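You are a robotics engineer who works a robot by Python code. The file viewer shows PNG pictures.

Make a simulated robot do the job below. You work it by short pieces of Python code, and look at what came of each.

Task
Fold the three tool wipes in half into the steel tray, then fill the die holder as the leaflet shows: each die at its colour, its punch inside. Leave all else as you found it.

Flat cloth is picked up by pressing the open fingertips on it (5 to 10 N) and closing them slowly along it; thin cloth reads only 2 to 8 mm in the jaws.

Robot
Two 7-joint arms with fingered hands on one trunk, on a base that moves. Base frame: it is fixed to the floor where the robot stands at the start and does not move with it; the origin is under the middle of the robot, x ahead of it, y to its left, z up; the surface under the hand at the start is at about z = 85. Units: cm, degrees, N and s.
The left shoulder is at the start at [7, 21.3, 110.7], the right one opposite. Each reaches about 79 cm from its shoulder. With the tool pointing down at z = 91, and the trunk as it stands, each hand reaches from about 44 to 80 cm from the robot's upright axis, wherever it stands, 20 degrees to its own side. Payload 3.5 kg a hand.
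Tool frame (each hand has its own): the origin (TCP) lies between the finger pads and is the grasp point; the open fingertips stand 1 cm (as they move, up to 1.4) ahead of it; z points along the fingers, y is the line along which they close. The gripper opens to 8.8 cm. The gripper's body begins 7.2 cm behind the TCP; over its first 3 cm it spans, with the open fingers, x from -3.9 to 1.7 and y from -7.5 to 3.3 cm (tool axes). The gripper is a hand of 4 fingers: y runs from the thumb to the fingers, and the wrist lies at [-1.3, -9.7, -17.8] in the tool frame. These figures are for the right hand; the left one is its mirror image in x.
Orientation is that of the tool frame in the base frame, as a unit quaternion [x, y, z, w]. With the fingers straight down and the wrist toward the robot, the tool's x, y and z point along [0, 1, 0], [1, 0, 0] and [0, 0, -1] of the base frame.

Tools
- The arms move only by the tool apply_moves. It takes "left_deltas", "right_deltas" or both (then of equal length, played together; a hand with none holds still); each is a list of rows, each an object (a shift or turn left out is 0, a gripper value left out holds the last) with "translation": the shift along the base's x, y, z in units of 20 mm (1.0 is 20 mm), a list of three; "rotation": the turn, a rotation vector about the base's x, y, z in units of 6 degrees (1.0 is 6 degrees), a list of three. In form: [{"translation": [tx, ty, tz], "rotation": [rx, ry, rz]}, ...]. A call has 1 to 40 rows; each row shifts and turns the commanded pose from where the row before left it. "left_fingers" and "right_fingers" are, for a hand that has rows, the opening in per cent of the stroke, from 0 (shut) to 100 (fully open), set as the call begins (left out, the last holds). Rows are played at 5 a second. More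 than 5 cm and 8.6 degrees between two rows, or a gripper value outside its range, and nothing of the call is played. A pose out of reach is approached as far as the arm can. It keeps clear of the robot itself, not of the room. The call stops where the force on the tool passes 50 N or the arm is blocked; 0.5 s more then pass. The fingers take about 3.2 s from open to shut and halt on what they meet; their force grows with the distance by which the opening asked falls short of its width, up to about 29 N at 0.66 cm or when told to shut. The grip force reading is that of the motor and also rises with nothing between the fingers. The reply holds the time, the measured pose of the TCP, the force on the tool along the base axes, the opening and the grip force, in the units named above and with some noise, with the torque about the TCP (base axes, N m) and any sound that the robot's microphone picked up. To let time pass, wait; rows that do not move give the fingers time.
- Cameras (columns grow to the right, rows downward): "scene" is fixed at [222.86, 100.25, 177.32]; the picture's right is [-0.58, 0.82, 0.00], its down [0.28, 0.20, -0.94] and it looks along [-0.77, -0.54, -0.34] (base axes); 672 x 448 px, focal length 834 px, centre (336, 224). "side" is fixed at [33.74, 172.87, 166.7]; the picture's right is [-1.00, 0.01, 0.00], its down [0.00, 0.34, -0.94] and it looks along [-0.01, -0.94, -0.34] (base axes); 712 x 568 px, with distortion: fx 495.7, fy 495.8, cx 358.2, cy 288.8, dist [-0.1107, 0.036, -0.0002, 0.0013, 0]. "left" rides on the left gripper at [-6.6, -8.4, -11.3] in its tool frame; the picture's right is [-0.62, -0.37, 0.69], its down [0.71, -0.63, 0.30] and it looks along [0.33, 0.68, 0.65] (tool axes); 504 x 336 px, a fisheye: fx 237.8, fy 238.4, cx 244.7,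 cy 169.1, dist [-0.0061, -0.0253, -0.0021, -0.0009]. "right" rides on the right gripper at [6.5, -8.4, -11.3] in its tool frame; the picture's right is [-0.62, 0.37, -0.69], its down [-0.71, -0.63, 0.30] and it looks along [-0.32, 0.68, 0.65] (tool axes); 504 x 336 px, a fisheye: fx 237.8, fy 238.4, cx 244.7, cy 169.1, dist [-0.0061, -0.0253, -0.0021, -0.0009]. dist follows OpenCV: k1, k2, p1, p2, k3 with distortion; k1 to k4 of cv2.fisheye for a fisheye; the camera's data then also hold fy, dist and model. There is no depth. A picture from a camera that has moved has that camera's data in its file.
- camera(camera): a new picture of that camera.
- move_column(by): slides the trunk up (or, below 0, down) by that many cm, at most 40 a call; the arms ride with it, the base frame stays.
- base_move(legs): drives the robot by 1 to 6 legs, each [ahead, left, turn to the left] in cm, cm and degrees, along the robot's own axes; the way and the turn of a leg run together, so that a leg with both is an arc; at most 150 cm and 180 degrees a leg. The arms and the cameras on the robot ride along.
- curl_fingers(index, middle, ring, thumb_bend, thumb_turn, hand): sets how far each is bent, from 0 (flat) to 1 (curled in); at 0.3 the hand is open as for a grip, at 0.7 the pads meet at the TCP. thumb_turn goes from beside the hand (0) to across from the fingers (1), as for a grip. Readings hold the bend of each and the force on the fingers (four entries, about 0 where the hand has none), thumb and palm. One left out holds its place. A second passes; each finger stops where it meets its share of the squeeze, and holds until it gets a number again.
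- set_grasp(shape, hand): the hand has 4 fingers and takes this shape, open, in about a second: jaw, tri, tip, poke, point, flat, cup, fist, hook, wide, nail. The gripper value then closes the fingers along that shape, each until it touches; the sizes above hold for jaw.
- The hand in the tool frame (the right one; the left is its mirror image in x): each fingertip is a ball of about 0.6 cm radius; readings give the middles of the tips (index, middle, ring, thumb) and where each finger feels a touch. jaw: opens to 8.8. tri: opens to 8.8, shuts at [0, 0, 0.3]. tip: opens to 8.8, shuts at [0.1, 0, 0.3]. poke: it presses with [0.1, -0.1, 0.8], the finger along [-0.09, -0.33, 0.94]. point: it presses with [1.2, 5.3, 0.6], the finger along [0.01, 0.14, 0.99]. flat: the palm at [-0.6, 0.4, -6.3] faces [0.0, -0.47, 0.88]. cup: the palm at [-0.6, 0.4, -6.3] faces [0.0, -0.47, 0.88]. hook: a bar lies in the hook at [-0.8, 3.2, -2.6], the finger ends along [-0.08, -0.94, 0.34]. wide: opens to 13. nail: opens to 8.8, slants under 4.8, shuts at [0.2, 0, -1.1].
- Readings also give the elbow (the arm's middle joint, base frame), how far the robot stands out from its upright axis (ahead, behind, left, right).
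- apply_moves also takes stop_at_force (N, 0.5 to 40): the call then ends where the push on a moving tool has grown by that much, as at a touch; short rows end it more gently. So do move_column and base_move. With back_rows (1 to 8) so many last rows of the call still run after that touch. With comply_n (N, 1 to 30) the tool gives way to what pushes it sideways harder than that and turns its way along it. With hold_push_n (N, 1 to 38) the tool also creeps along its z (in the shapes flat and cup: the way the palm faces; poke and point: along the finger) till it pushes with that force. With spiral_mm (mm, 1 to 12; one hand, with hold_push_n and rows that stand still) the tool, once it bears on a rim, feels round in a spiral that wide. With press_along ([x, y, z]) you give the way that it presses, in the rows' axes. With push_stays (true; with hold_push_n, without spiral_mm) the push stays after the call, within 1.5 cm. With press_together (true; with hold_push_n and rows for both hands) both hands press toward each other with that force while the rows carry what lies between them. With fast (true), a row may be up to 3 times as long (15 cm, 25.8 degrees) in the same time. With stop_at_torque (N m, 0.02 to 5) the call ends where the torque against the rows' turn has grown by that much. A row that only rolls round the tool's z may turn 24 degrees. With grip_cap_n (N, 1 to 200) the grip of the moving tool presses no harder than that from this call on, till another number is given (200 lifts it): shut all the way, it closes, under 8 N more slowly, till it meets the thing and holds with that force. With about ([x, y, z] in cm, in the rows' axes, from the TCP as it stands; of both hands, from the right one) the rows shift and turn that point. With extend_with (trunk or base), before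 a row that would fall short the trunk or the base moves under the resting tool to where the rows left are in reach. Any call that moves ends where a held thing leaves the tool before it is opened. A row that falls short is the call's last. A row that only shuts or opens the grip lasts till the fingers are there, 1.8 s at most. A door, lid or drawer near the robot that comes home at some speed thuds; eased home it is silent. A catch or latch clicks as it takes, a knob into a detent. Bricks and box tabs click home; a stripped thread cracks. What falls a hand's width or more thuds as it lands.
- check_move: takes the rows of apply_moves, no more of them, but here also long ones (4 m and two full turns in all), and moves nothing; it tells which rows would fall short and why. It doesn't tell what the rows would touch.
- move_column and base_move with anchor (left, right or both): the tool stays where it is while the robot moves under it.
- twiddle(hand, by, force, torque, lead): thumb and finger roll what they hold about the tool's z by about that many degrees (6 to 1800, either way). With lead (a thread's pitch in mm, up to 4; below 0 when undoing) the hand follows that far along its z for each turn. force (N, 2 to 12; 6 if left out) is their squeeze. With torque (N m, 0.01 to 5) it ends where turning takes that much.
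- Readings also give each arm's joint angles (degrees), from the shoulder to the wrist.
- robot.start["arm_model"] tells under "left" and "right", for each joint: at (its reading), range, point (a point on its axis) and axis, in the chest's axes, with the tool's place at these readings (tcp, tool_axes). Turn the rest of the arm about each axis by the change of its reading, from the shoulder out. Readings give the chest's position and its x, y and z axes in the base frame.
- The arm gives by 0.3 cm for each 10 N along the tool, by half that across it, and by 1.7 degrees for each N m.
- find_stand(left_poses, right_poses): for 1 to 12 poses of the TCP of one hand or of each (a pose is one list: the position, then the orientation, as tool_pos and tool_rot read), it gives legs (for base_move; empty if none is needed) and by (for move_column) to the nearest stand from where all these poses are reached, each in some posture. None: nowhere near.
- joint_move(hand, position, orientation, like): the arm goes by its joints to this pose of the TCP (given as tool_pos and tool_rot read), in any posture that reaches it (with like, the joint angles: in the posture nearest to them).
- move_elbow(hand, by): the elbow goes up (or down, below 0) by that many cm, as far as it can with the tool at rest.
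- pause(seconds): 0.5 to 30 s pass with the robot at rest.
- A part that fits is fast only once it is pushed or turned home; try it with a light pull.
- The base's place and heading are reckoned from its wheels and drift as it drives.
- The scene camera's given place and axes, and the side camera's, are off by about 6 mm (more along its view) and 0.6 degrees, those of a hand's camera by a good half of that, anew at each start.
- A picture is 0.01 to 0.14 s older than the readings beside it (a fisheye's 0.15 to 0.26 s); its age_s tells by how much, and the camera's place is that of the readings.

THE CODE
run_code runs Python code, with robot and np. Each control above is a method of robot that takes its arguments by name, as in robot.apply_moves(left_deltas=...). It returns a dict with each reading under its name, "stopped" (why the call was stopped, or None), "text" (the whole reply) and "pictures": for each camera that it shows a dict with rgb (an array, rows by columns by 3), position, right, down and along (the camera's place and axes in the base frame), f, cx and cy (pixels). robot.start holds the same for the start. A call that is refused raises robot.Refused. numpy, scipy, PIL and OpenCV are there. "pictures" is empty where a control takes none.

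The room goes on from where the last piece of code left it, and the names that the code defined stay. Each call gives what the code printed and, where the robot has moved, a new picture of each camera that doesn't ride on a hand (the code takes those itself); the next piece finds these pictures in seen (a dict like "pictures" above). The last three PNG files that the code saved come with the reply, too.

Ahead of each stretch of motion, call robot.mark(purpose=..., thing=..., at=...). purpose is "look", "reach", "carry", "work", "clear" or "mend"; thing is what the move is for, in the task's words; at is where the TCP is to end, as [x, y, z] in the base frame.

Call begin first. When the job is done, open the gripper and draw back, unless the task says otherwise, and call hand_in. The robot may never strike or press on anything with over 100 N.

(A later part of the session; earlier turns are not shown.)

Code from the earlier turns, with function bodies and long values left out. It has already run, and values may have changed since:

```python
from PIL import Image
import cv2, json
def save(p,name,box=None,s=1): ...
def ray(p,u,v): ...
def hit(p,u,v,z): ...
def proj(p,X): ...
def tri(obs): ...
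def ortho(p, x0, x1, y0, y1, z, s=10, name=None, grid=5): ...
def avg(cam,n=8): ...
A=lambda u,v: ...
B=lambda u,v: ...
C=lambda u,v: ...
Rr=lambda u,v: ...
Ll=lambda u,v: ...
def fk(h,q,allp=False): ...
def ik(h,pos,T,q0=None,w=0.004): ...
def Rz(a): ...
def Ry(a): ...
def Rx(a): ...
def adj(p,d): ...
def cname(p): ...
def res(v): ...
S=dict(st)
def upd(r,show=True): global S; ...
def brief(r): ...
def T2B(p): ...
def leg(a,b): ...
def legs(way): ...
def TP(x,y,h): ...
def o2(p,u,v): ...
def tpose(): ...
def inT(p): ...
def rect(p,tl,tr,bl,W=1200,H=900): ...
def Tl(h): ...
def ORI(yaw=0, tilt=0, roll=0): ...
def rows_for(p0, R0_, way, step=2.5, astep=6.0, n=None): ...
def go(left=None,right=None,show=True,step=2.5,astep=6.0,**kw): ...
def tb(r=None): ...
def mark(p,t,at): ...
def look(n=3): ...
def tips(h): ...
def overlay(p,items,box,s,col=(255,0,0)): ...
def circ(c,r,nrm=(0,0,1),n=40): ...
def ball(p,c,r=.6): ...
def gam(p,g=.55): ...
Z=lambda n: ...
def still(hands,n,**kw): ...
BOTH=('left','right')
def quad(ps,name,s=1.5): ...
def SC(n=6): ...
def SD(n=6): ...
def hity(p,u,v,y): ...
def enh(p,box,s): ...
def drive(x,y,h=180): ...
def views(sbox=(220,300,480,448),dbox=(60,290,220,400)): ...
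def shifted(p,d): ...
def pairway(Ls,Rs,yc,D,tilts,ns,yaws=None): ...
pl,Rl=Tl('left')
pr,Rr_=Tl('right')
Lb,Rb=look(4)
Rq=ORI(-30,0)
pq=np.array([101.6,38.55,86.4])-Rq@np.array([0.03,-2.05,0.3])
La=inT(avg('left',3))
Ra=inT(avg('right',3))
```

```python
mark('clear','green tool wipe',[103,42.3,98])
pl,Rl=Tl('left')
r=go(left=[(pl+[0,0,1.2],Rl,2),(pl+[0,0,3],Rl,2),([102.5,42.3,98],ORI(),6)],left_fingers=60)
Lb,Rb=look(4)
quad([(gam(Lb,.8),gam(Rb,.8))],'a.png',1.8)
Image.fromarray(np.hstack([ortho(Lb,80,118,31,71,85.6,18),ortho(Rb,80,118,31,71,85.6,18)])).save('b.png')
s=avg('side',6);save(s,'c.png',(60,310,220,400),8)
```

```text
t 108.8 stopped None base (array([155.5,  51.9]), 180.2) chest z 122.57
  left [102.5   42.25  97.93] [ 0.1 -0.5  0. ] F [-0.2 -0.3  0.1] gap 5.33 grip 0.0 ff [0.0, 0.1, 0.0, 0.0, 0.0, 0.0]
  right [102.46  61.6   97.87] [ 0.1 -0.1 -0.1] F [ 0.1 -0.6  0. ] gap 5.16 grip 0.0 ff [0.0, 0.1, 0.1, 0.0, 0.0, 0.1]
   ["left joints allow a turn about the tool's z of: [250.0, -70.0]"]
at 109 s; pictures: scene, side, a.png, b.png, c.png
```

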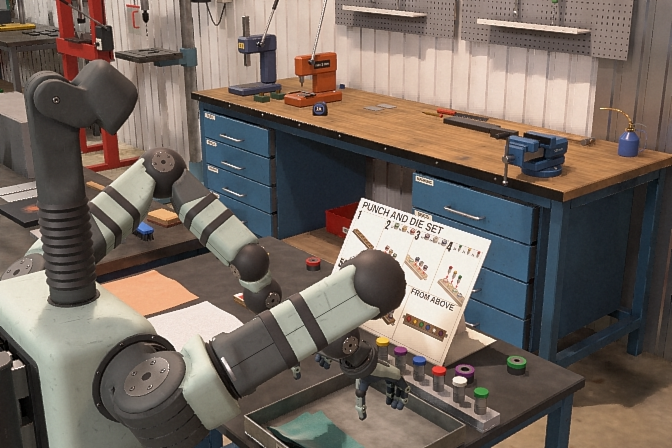

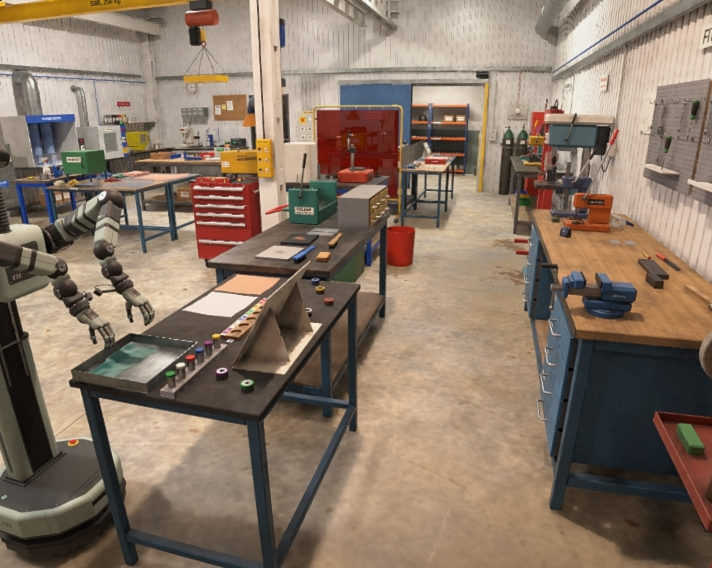

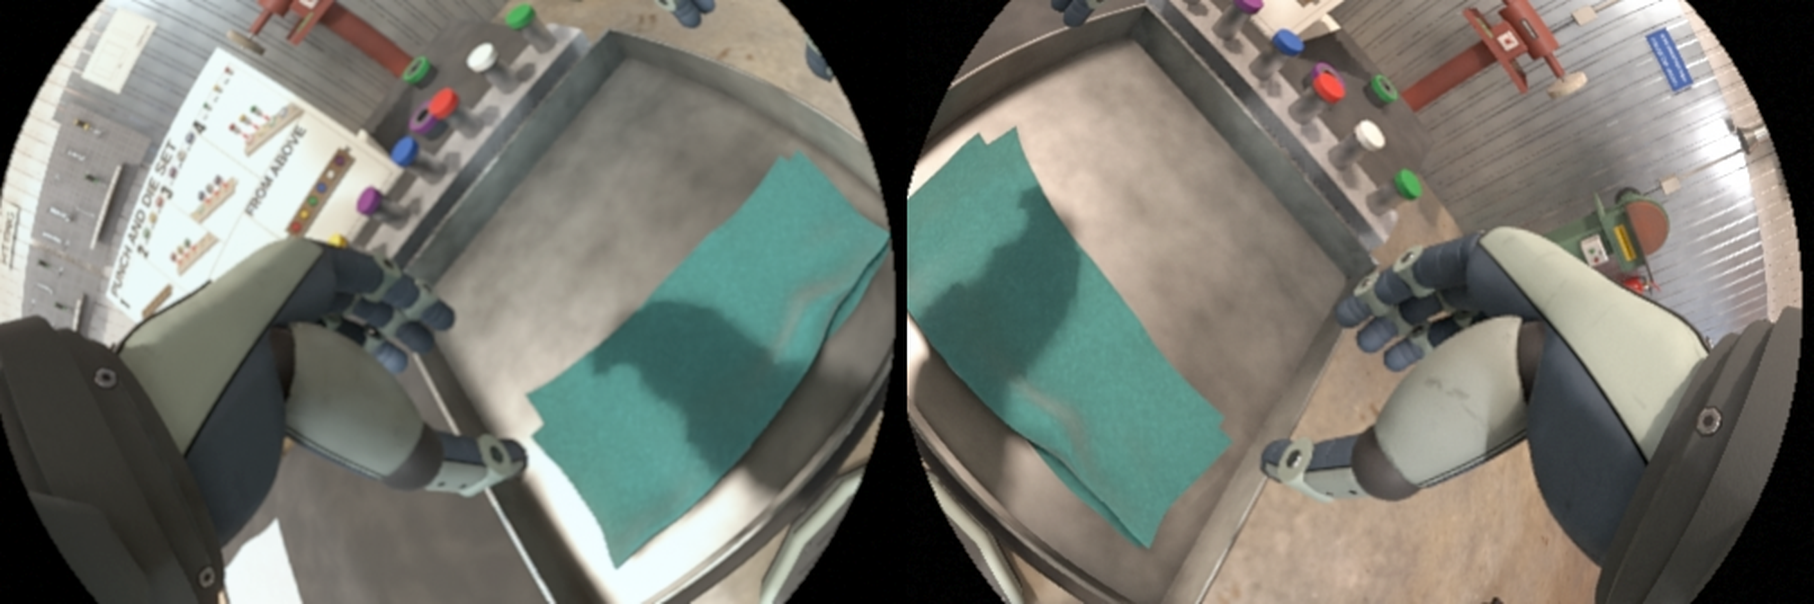

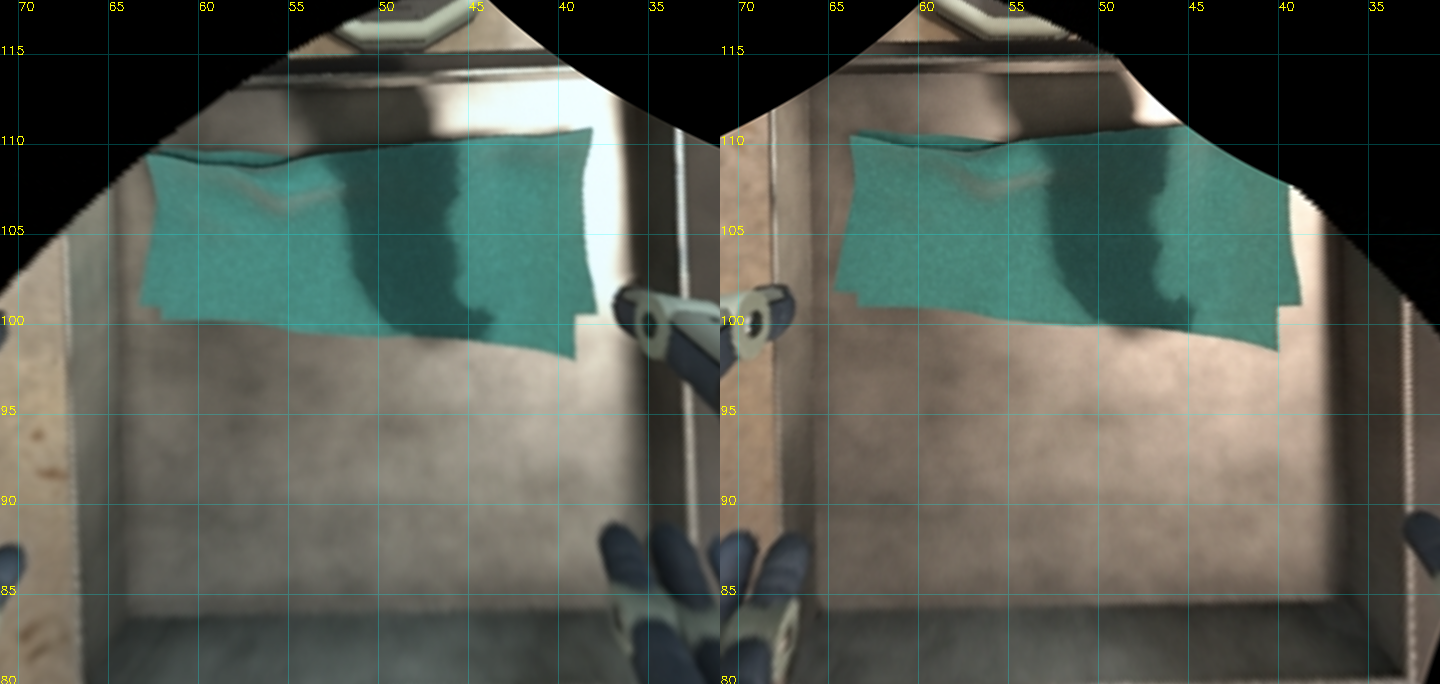

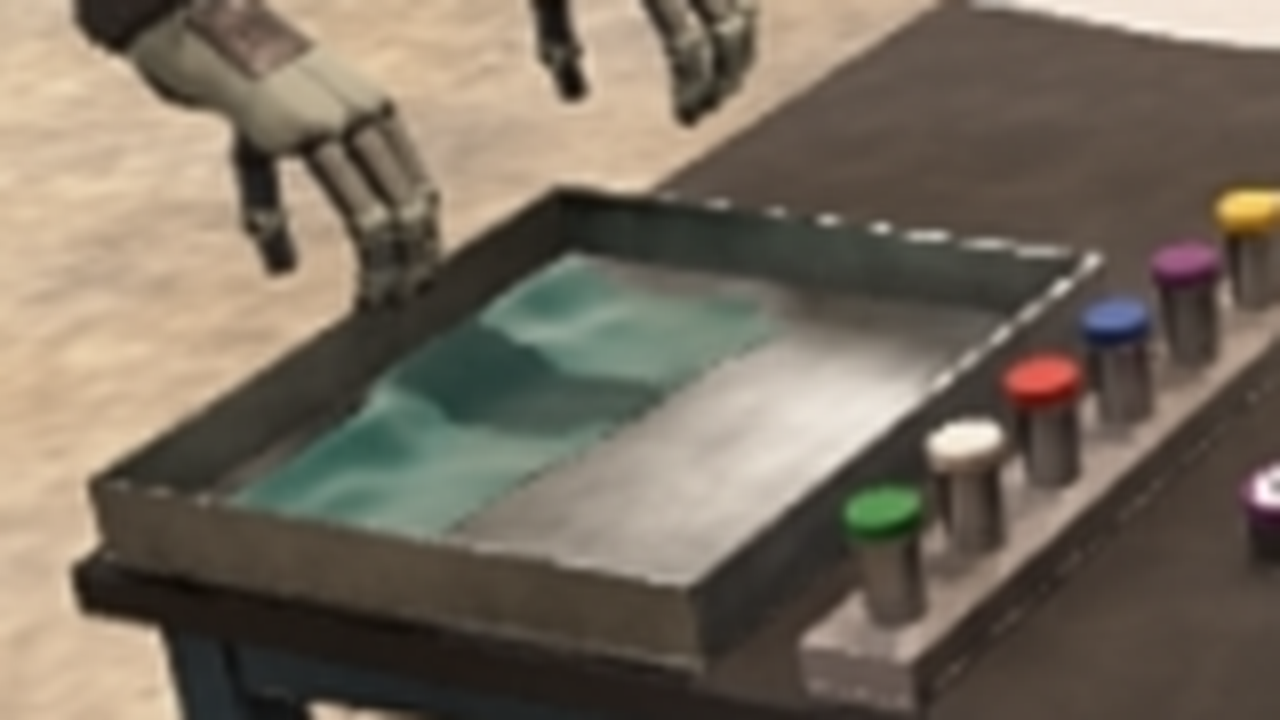

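```python
mark('reach','white tool wipe',[100.4,-18.8,86])
r=drive(154.5,-9.2)
Lb,Rb=look(4)
quad([(gam(Lb,.8),gam(Rb,.8))],'a.png',1.8)
Image.fromarray(np.hstack([ortho(Lb,80,120,-30,10,85.1,18),ortho(Rb,80,120,-30,10,85.1,18)])).save('b.png')
```

```text
t 112.2 stopped None base (array([154.1,  -9.6]), 180.1) chest z 122.58
  left [101.39 -19.36  97.86] [ 0.2 -0.1 -0.1] F [-0.1 -0.2 -0.1] gap 5.33 grip 0.1 ff [0.0, 0.1, 0.0, 0.0, 0.0, 0.0]
  right [101.37  -0.    97.91] [ 0.2  0.  -0.2] F [-0.1 -0.2  0. ] gap 5.16 grip 0.1 ff [0.0, 0.0, 0.0, 0.0, 0.1, 0.1]
at 112 s; pictures: scene, side, a.png, b.png
```

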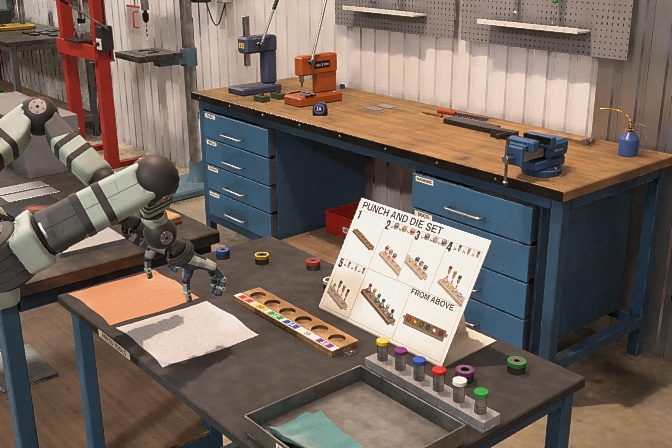

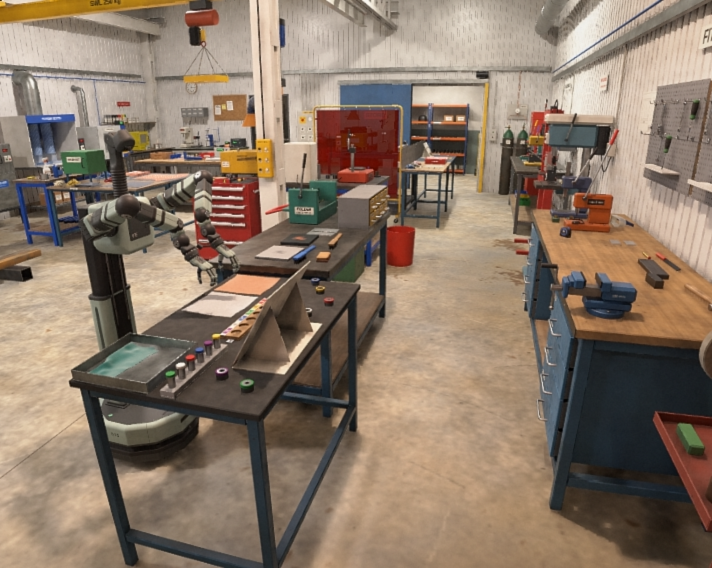

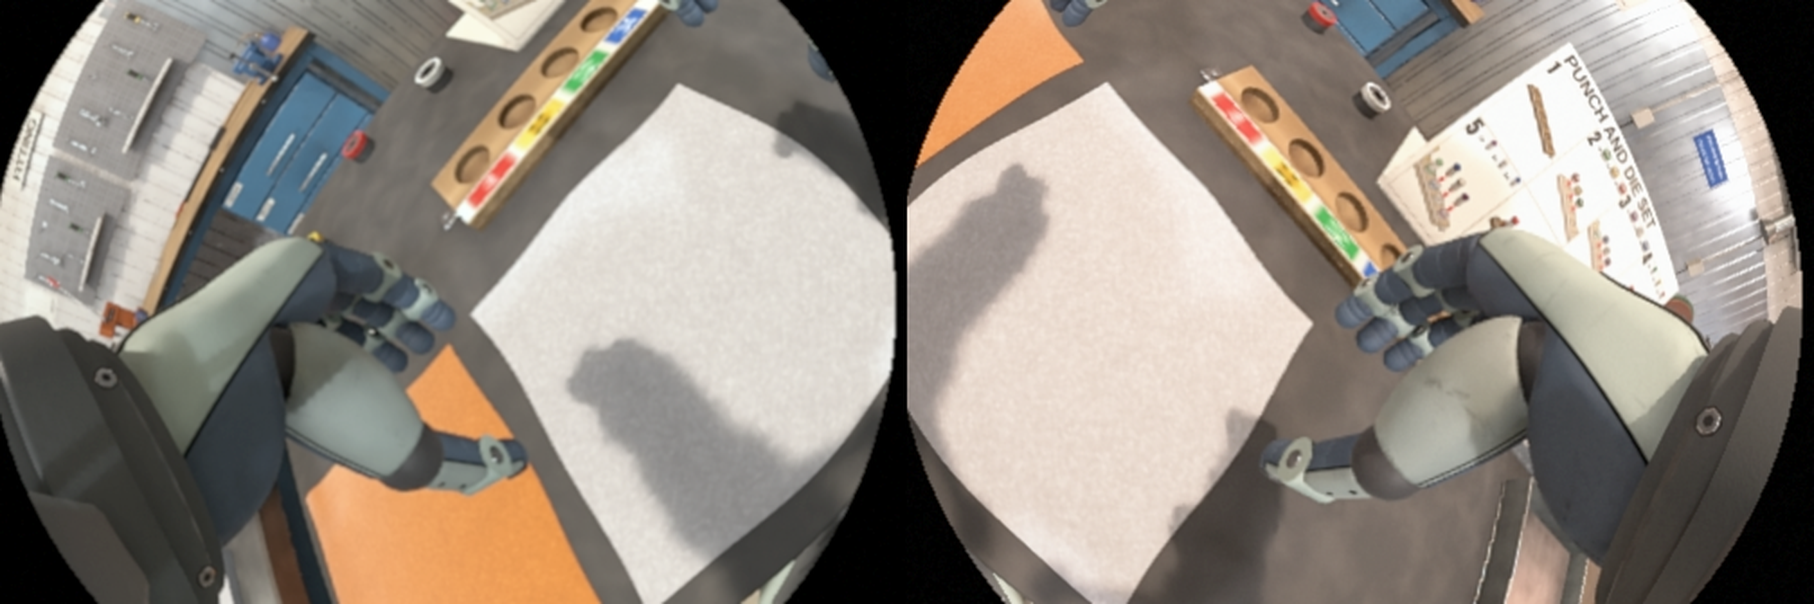

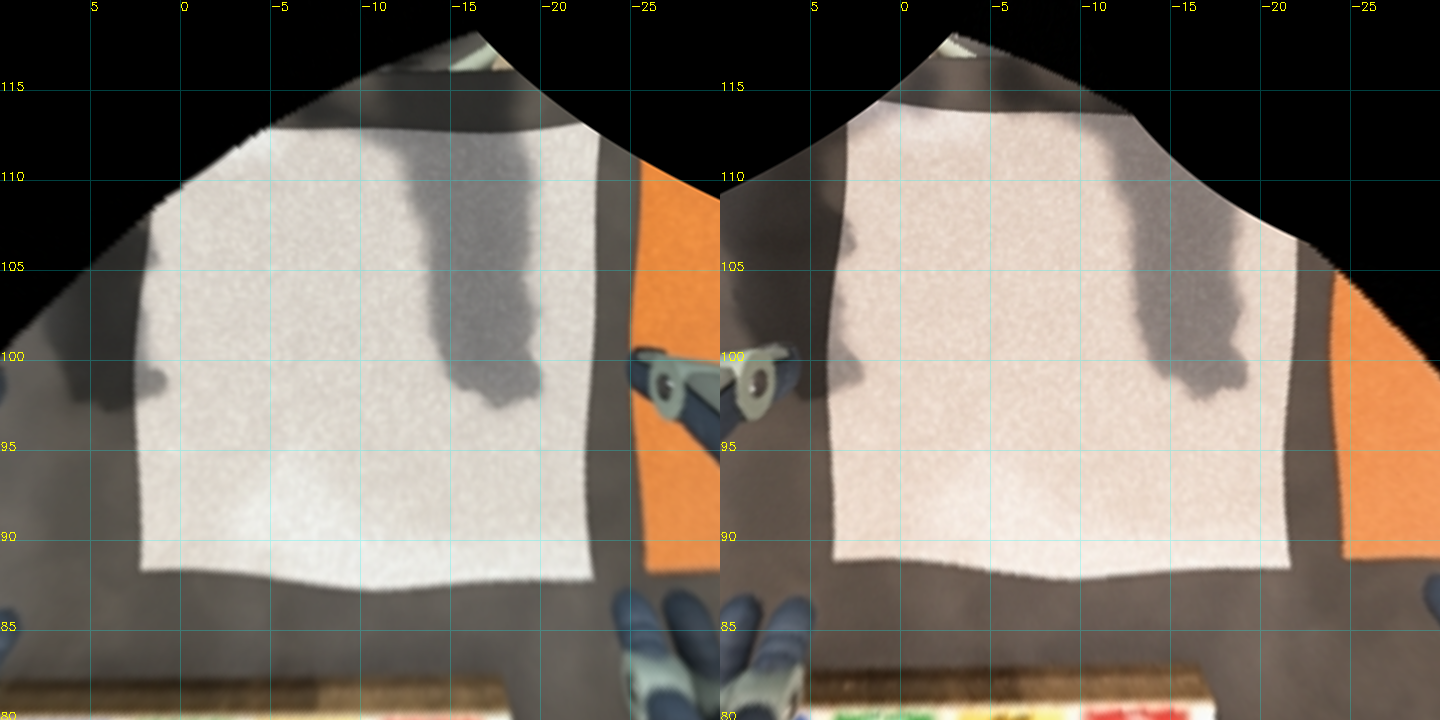

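```python
mark('reach','white tool wipe',[100.3,-19.5,86])
r=go(left=[([100.3,-19.5,86.7],ORI(),6)],right=[([101.55,0.55,86.7],ORI(),6)],left_fingers=81,right_fingers=81)
r=still(BOTH,7,hold_push_n=4)
print(tips('left').round(2),tips('right').round(2))
La,Ra=look(2)
mark('work','white tool wipe',[100.3,-19.5,86])
r=still(BOTH,4,hold_push_n=4,left_fingers=52,right_fingers=52)
print(tips('left').round(2),tips('right').round(2))
Lb,Rb=look(3)
quad([(La,Ra),(Lb,Rb)],'a.png',1.5)
Image.fromarray(np.hstack([ortho(Lb,82,116,-30,10,85.1,18),ortho(Rb,82,116,-30,10,85.1,18)])).save('b.png')
s=avg('scene',6);save(s,'c.png',(100,270,280,390),7)
```

```text
t 114.5 stopped None base (array([153.9,  -9.2]), 180.0) chest z 122.55
  left [100.27 -19.42  86.72] [-0.2 -0.  -0.2] F [-0.  -0.2  0. ] gap 7.25 grip 0.0 ff [0.0, 0.1, 0.1, 0.0, 0.0, 0.1]
  right [101.54   0.75  86.71] [ 0.1 -0.1 -0.1] F [-0.   0.1  0. ] gap 7.15 grip 0.0 ff [0.0, 0.0, 0.0, 0.0, 0.0, 0.1]
   ["left joints allow a turn about the tool's z of: [140.0, -80.0]", "right joints allow a turn about the tool's z of: [70.0, -170.0]"]
t 116.0 stopped None base (array([153.9,  -9.2]), 180.0) chest z 122.58
  left [100.26 -19.43  86.1 ] [-0.2  0.5 -0.1] F [ 0.1 -0.2  3.7] gap 7.22 grip 0.1 ff [0.0, 0.0, 0.1, 0.1, 0.1, 0.1]
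  right [101.52   0.7   85.86] [ 0.1  0.2 -0.1] F [ 0.4 -0.9  4.1] gap 7.15 grip 0.0 ff [0.0, 0.0, 0.0, 0.0, 0.0, 0.0]
   ['left_mean force: [-0.01, -0.36, 1.32]', 'right_mean force: [0.06, -0.21, 0.76]', "left joints allow a turn about the tool's z of: [140.0, -80.0]", "right joints allow a turn about the tool's z of: [70.0, -160.0]"]
[[ 96.13 -18.86  85.81]
 [ 96.05 -20.46  85.84]
 [ 96.05 -21.76  86.1 ]
 [104.57 -19.43  85.79]] [[ 97.32   0.21  85.52]
 [ 97.46   1.59  85.6 ]
 [ 97.37   3.01  85.89]
 [105.79   0.65  85.57]]
t 118.0 stopped stopped in row 3 (left hand): the held thing left the tool; the commanded pose is now the measured one base (array([153.9,  -9.2]), 180.0) chest z 122.53
  left [100.07 -19.44  86.13] [-0.3  0.4 -0.2] F [-0.2 -0.6  1.6] gap 4.58 grip 0.0 ff [0.0, 0.0, 0.0, 0.0, 0.0, 0.0]
  right [101.51   0.76  85.92] [ 0.2  0.  -0.1] F [ 0.3 -0.2  0. ] gap 3.38 grip 4.4 ff [0.0, 0.0, 0.0, 0.1, 0.0, 0.0]
   ['left_mean force: [-1.62, 0.22, 2.6]', 'right_mean force: [1.06, 0.13, 5.68]', "left joints allow a turn about the tool's z of: [140.0, -80.0]", "right joints allow a turn about the tool's z of: [70.0, -160.0]", 'stopped in row 3 (left hand): the held thing left the tool; the commanded pose is now the measured one']
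[[ 97.14 -19.    85.78]
 [ 97.4  -20.41  85.88]
 [ 97.19 -21.71  86.25]
 [103.12 -19.47  85.85]] [[ 99.63   0.31  85.6 ]
 [ 98.84   1.63  85.6 ]
 [ 99.67   3.15  85.93]
 [103.54   0.62  85.73]]
at 119 s; pictures: scene, side, a.png, b.png, c.png
```

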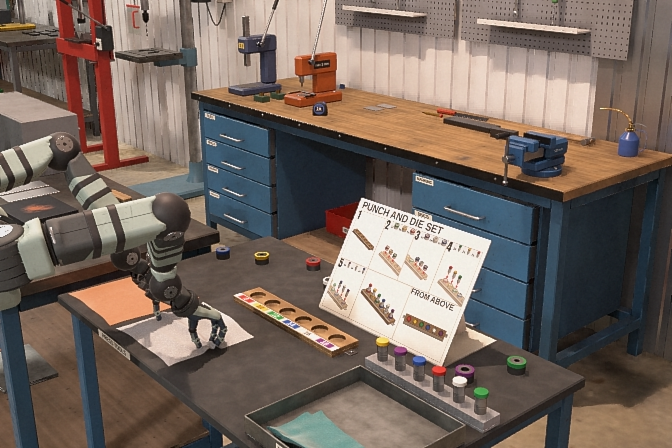

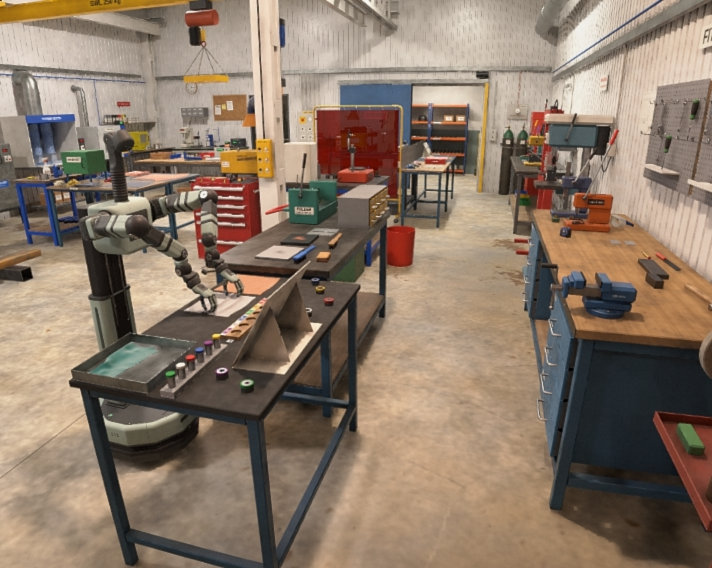

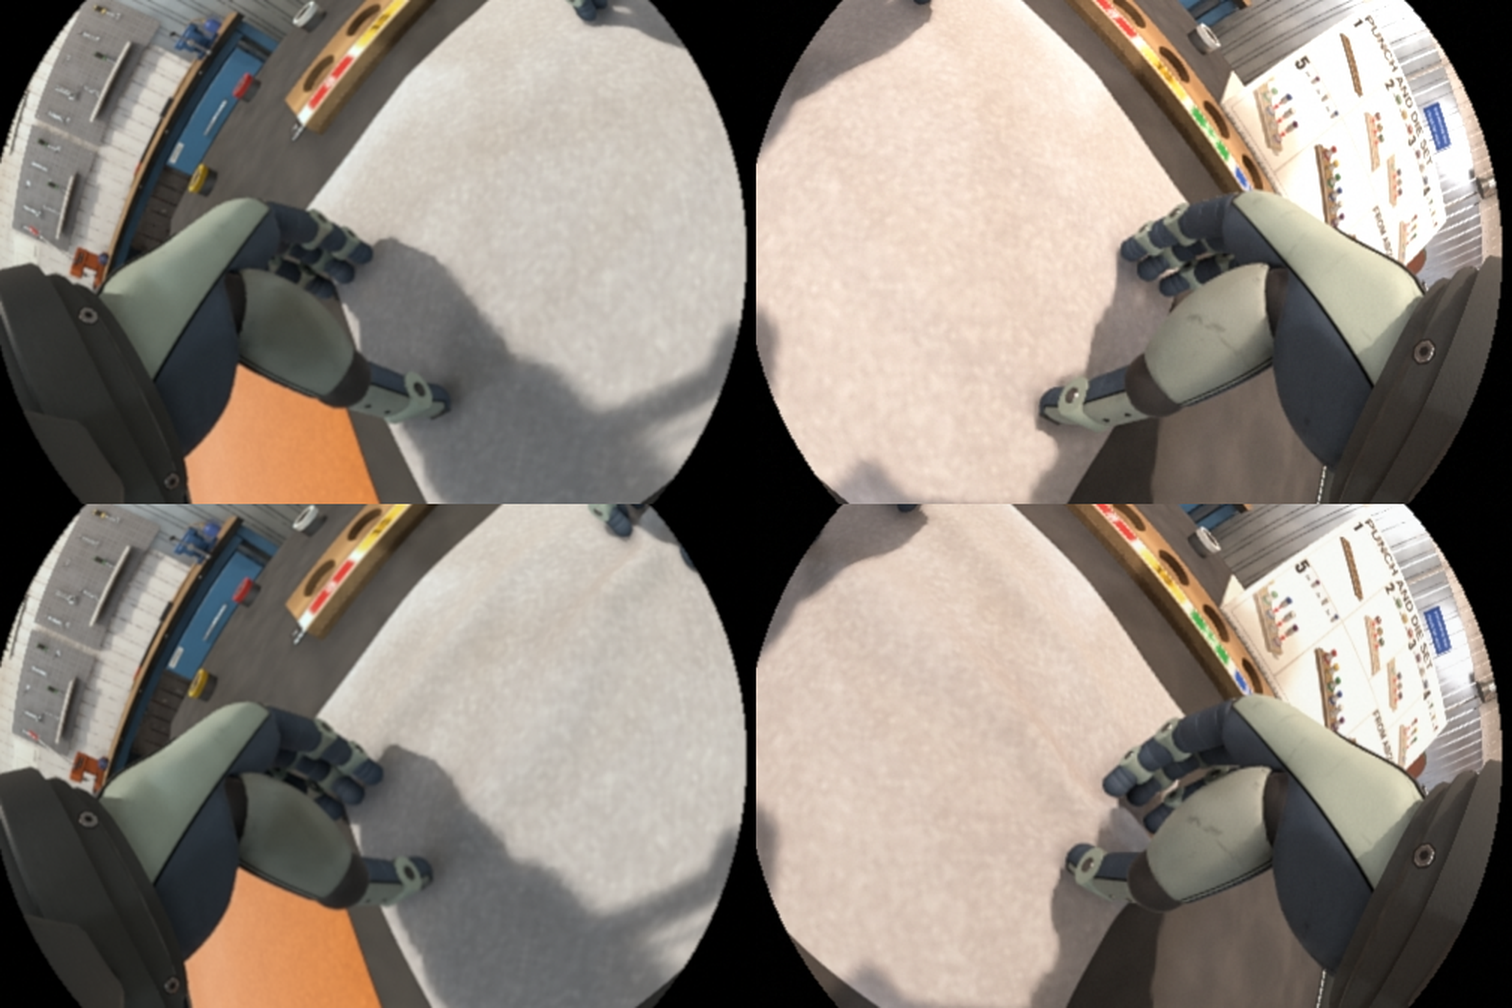

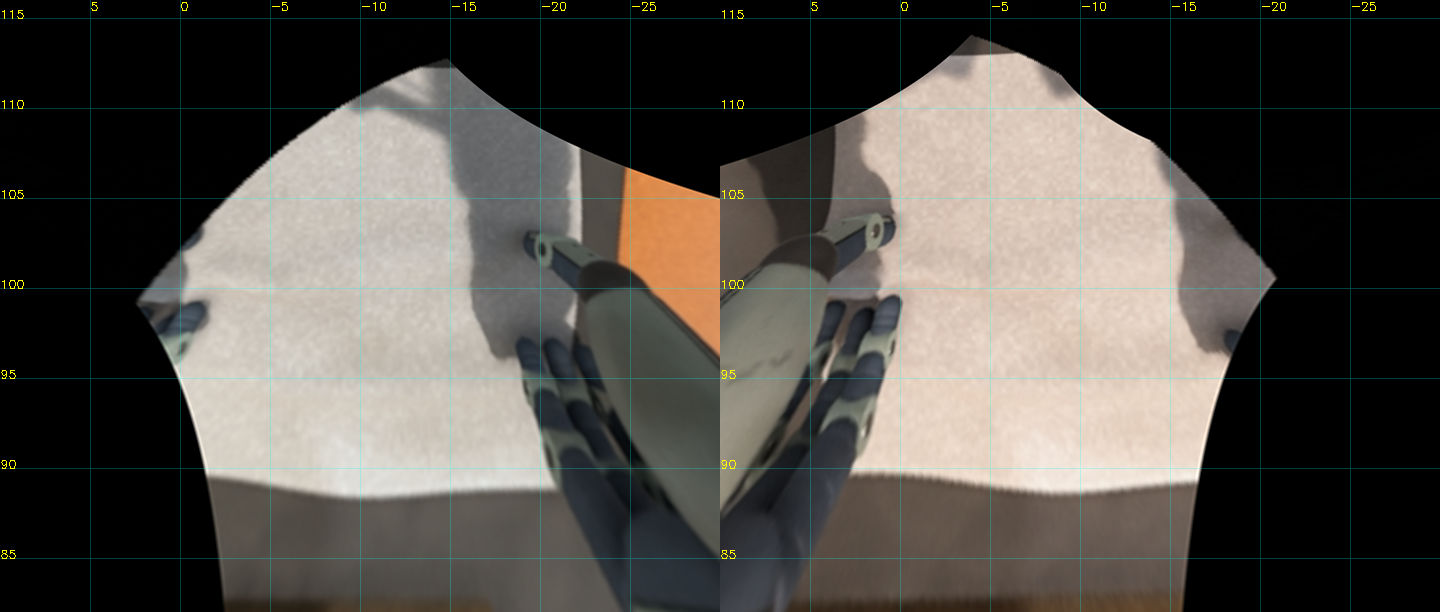

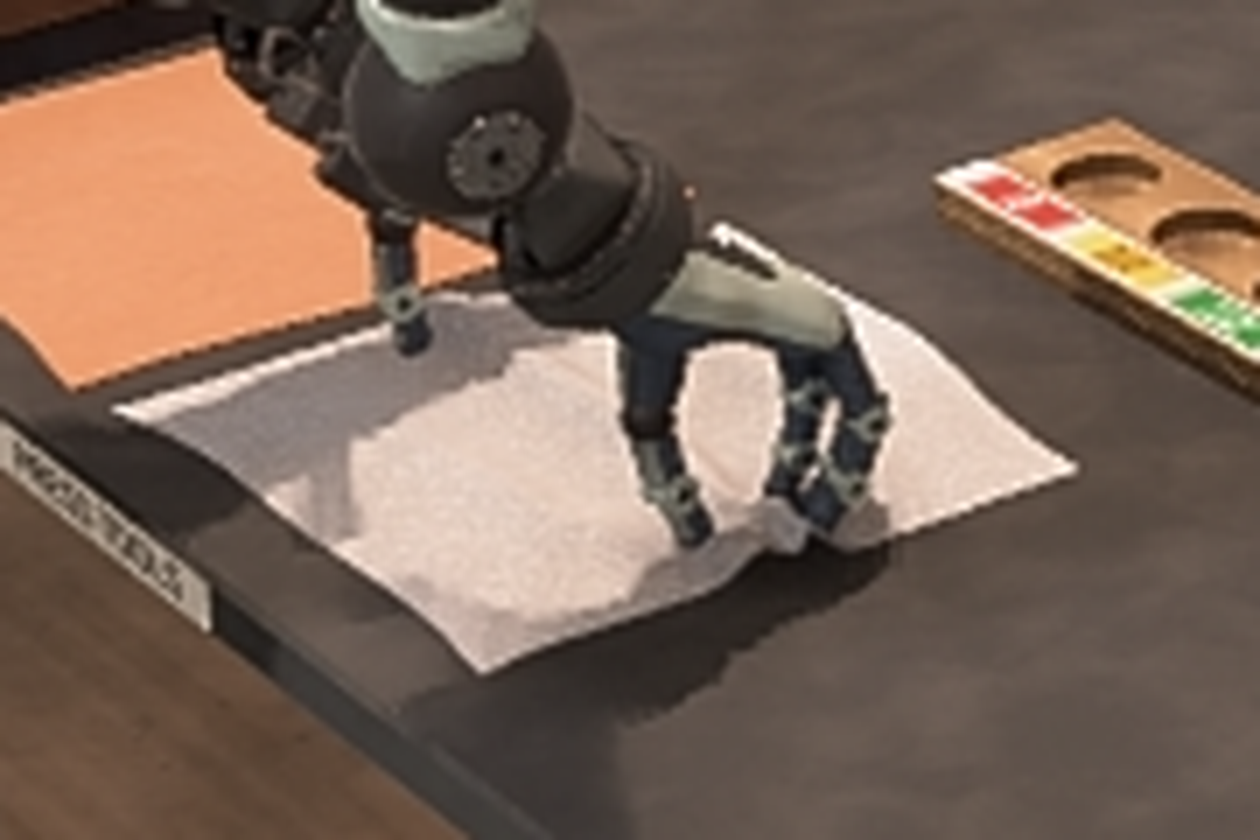

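```python
Lb,Rb=look(10)
def stretch(p,lo,hi,sig=1.0):
    g=cv2.GaussianBlur(p['rgb'].astype(np.float32).mean(2),(0,0),sig)
    q=dict(p);q['rgb']=np.dstack([np.clip((g-lo)/(hi-lo)*255,0,255).astype(np.uint8)]*3);return q
def loc(p,k=6,s0=1.5,s1=14):
    g=np.log(p['rgb'].astype(np.float32).mean(2)+5);d=cv2.GaussianBlur(g,(0,0),s0)-cv2.GaussianBlur(g,(0,0),s1)
    q=dict(p);q['rgb']=np.dstack([np.clip(128+d*k*255,0,255).astype(np.uint8)]*3);return q
Image.fromarray(np.vstack([np.hstack([ortho(stretch(p,165,235),82,116,-30,10,85.6,18) for p in(Lb,Rb)]),np.hstack([ortho(stretch(p,80,150),82,116,-30,10,85.6,18) for p in(Lb,Rb)])])).save('b.png')
s=avg('scene',16);save(s,'c.png',(110,290,265,375),9)
s=avg('side',16);save(s,'a.png',(175,280,265,325),14)
r=robot.camera(camera='left');print([k for k in r.keys()])
```

```text
['stopped', 'text', 'taken', 'pictures']
at 119 s; pictures: b.png, c.png, a.png
```

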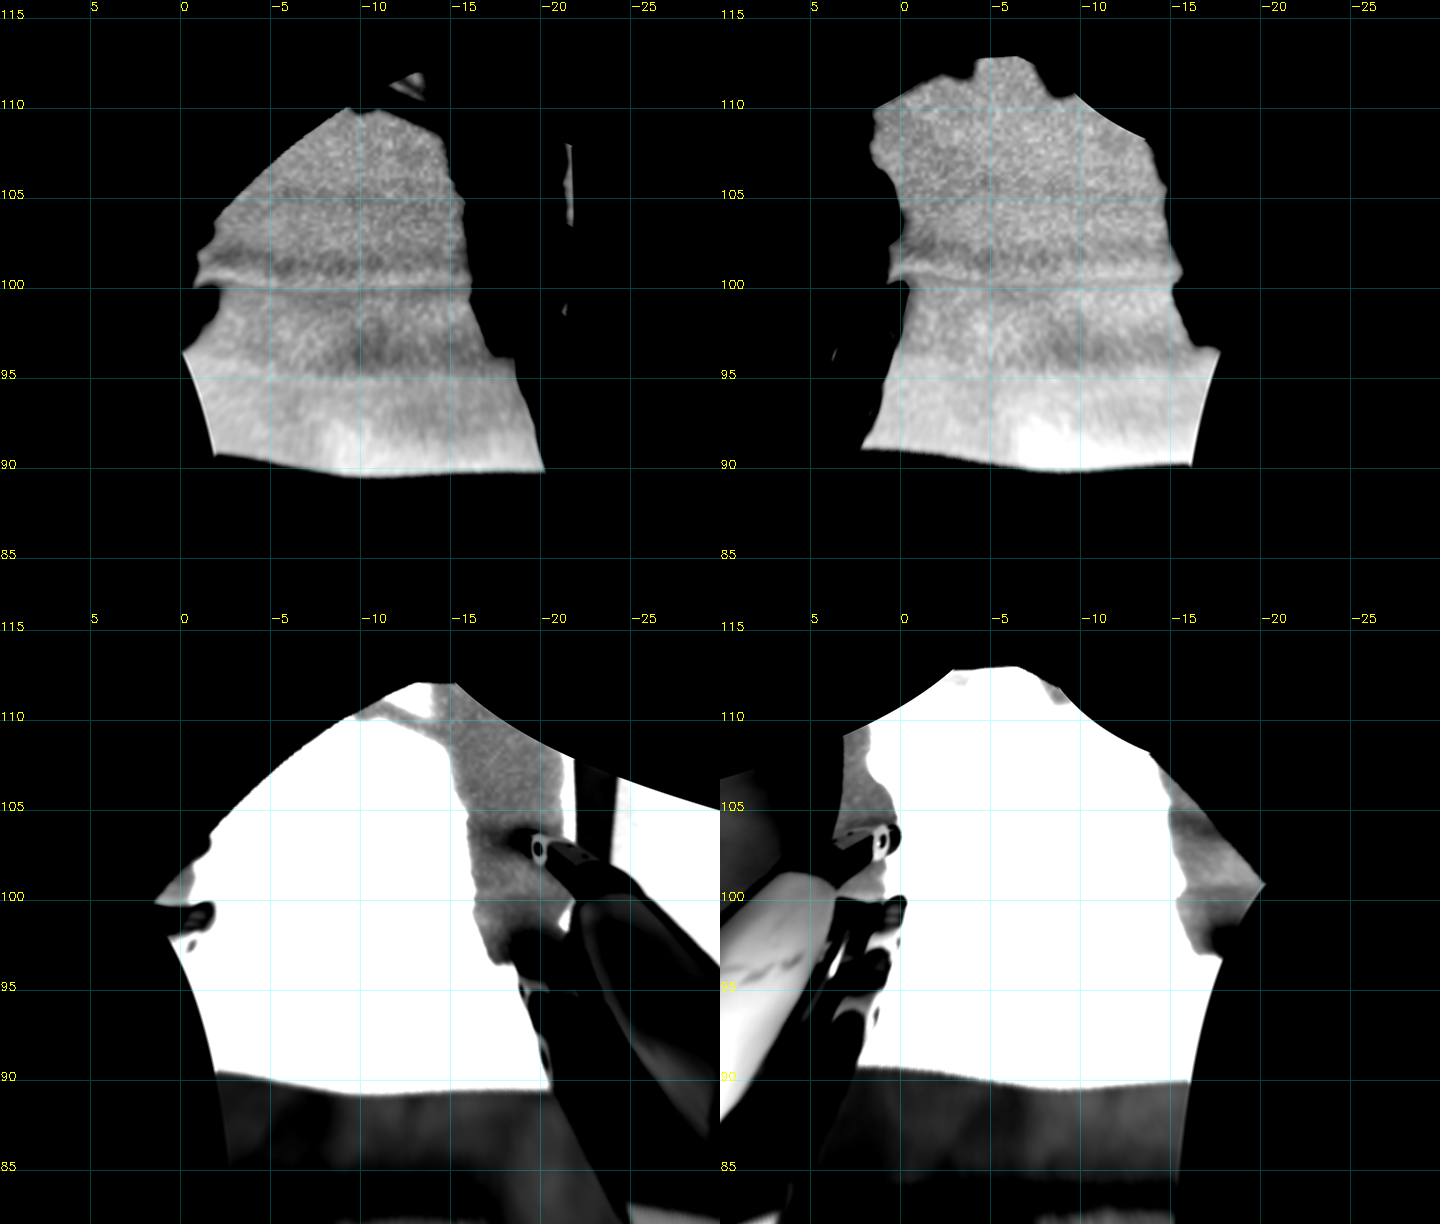

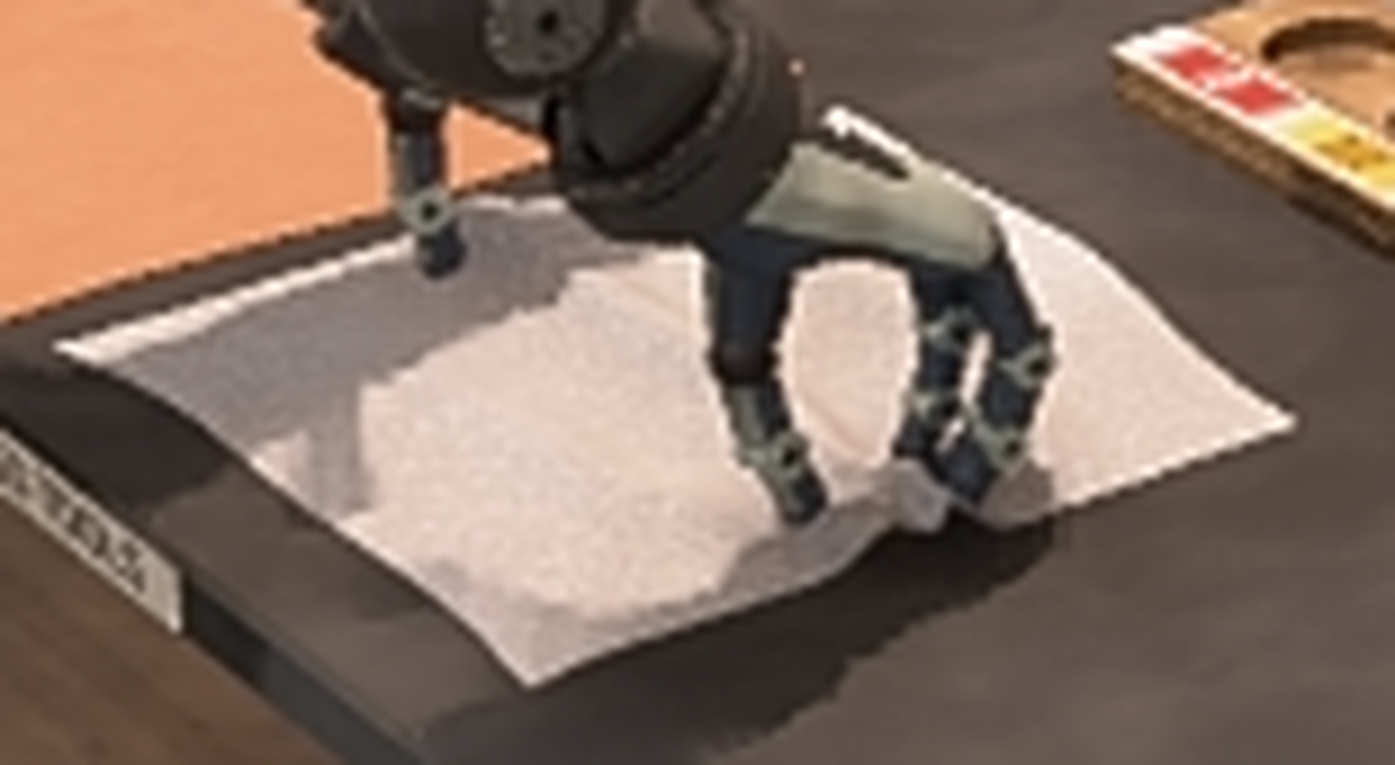

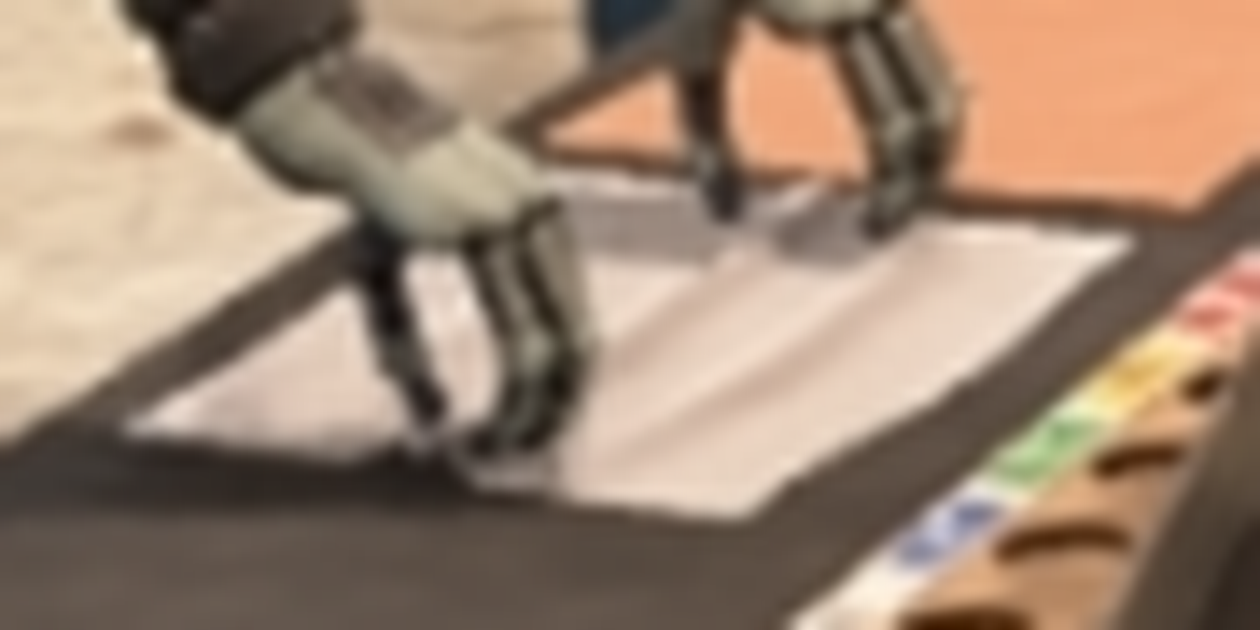

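```python
mark('reach','white tool wipe',[100.7,-19.4,86.1])
r=go(left=[([100.1,-19.44,86.55],ORI(),1),([100.7,-19.44,86.55],ORI(),1),([100.7,-19.44,86.15],ORI(),2)],right=[([101.5,0.76,86.3],ORI(),1),([101.7,0.76,86.3],ORI(),1),([101.7,0.76,85.97],ORI(),2)])
r=still(BOTH,6,hold_push_n=2,left_fingers=0,right_fingers=0,grip_cap_n=7)
print(S['left_fingertips'],S['right_fingertips'])
Lb,Rb=look(6)
quad([(Lb,Rb),(loc(Lb,3),loc(Rb,3))],'b.png',1.6)
s=avg('scene',10);save(s,'c.png',(110,290,265,375),9)
s=avg('side',10);save(s,'a.png',(175,280,265,325),14)
```

```text
t 119.9 stopped None base (array([153.9,  -9.2]), 180.0) chest z 122.54
  left [100.7  -19.44  86.22] [ 0.1 -0.1 -0.2] F [-0.1 -0.5  1.5] gap 4.51 grip 0.1 ff [0.0, 0.0, 0.0, 0.1, 0.1, 0.0]
  right [101.66   0.67  85.91] [ 0.1 -0.1 -0.1] F [ 0.6 -0.2  0.3] gap 4.51 grip 0.1 ff [0.0, 0.0, 0.0, 0.0, 0.0, 0.0]
   ["left joints allow a turn about the tool's z of: [150.0, -80.0]", "right joints allow a turn about the tool's z of: [70.0, -160.0]"]
t 124.2 stopped None base (array([153.9,  -9.2]), 180.0) chest z 122.54
  left [100.75 -19.45  86.19] [ 0.1 -0.1 -0.2] F [0.8 0.5 2.2] gap 0.0 grip 7.2 ff [0.1, 0.0, 0.0, 0.0, 0.0, 0.1]
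  right [101.71   0.68  85.9 ] [ 0.1 -0.1 -0.1] F [-0.7 -0.3  2.4] gap 0.0 grip 7.0 ff [0.0, 0.1, 0.0, 0.0, 0.0, 0.1]
   ['left_mean force: [0.97, 0.18, 2.58]', 'right_mean force: [-0.66, -0.1, 2.29]', "left joints allow a turn about the tool's z of: [150.0, -80.0]", "right joints allow a turn about the tool's z of: [70.0, -160.0]"]
[[-0.64, 0.3, 0.42], [0.85, 0.44, 0.27], [2.37, -0.07, 0.11], [-0.13, -0.84, 0.29]] [[0.53, 0.01, 0.34], [-0.92, -0.06, 0.32], [-2.27, -0.22, 0.0], [0.07, -1.29, 0.07]]
at 124 s; pictures: scene, side, b.png, c.png, a.png
```

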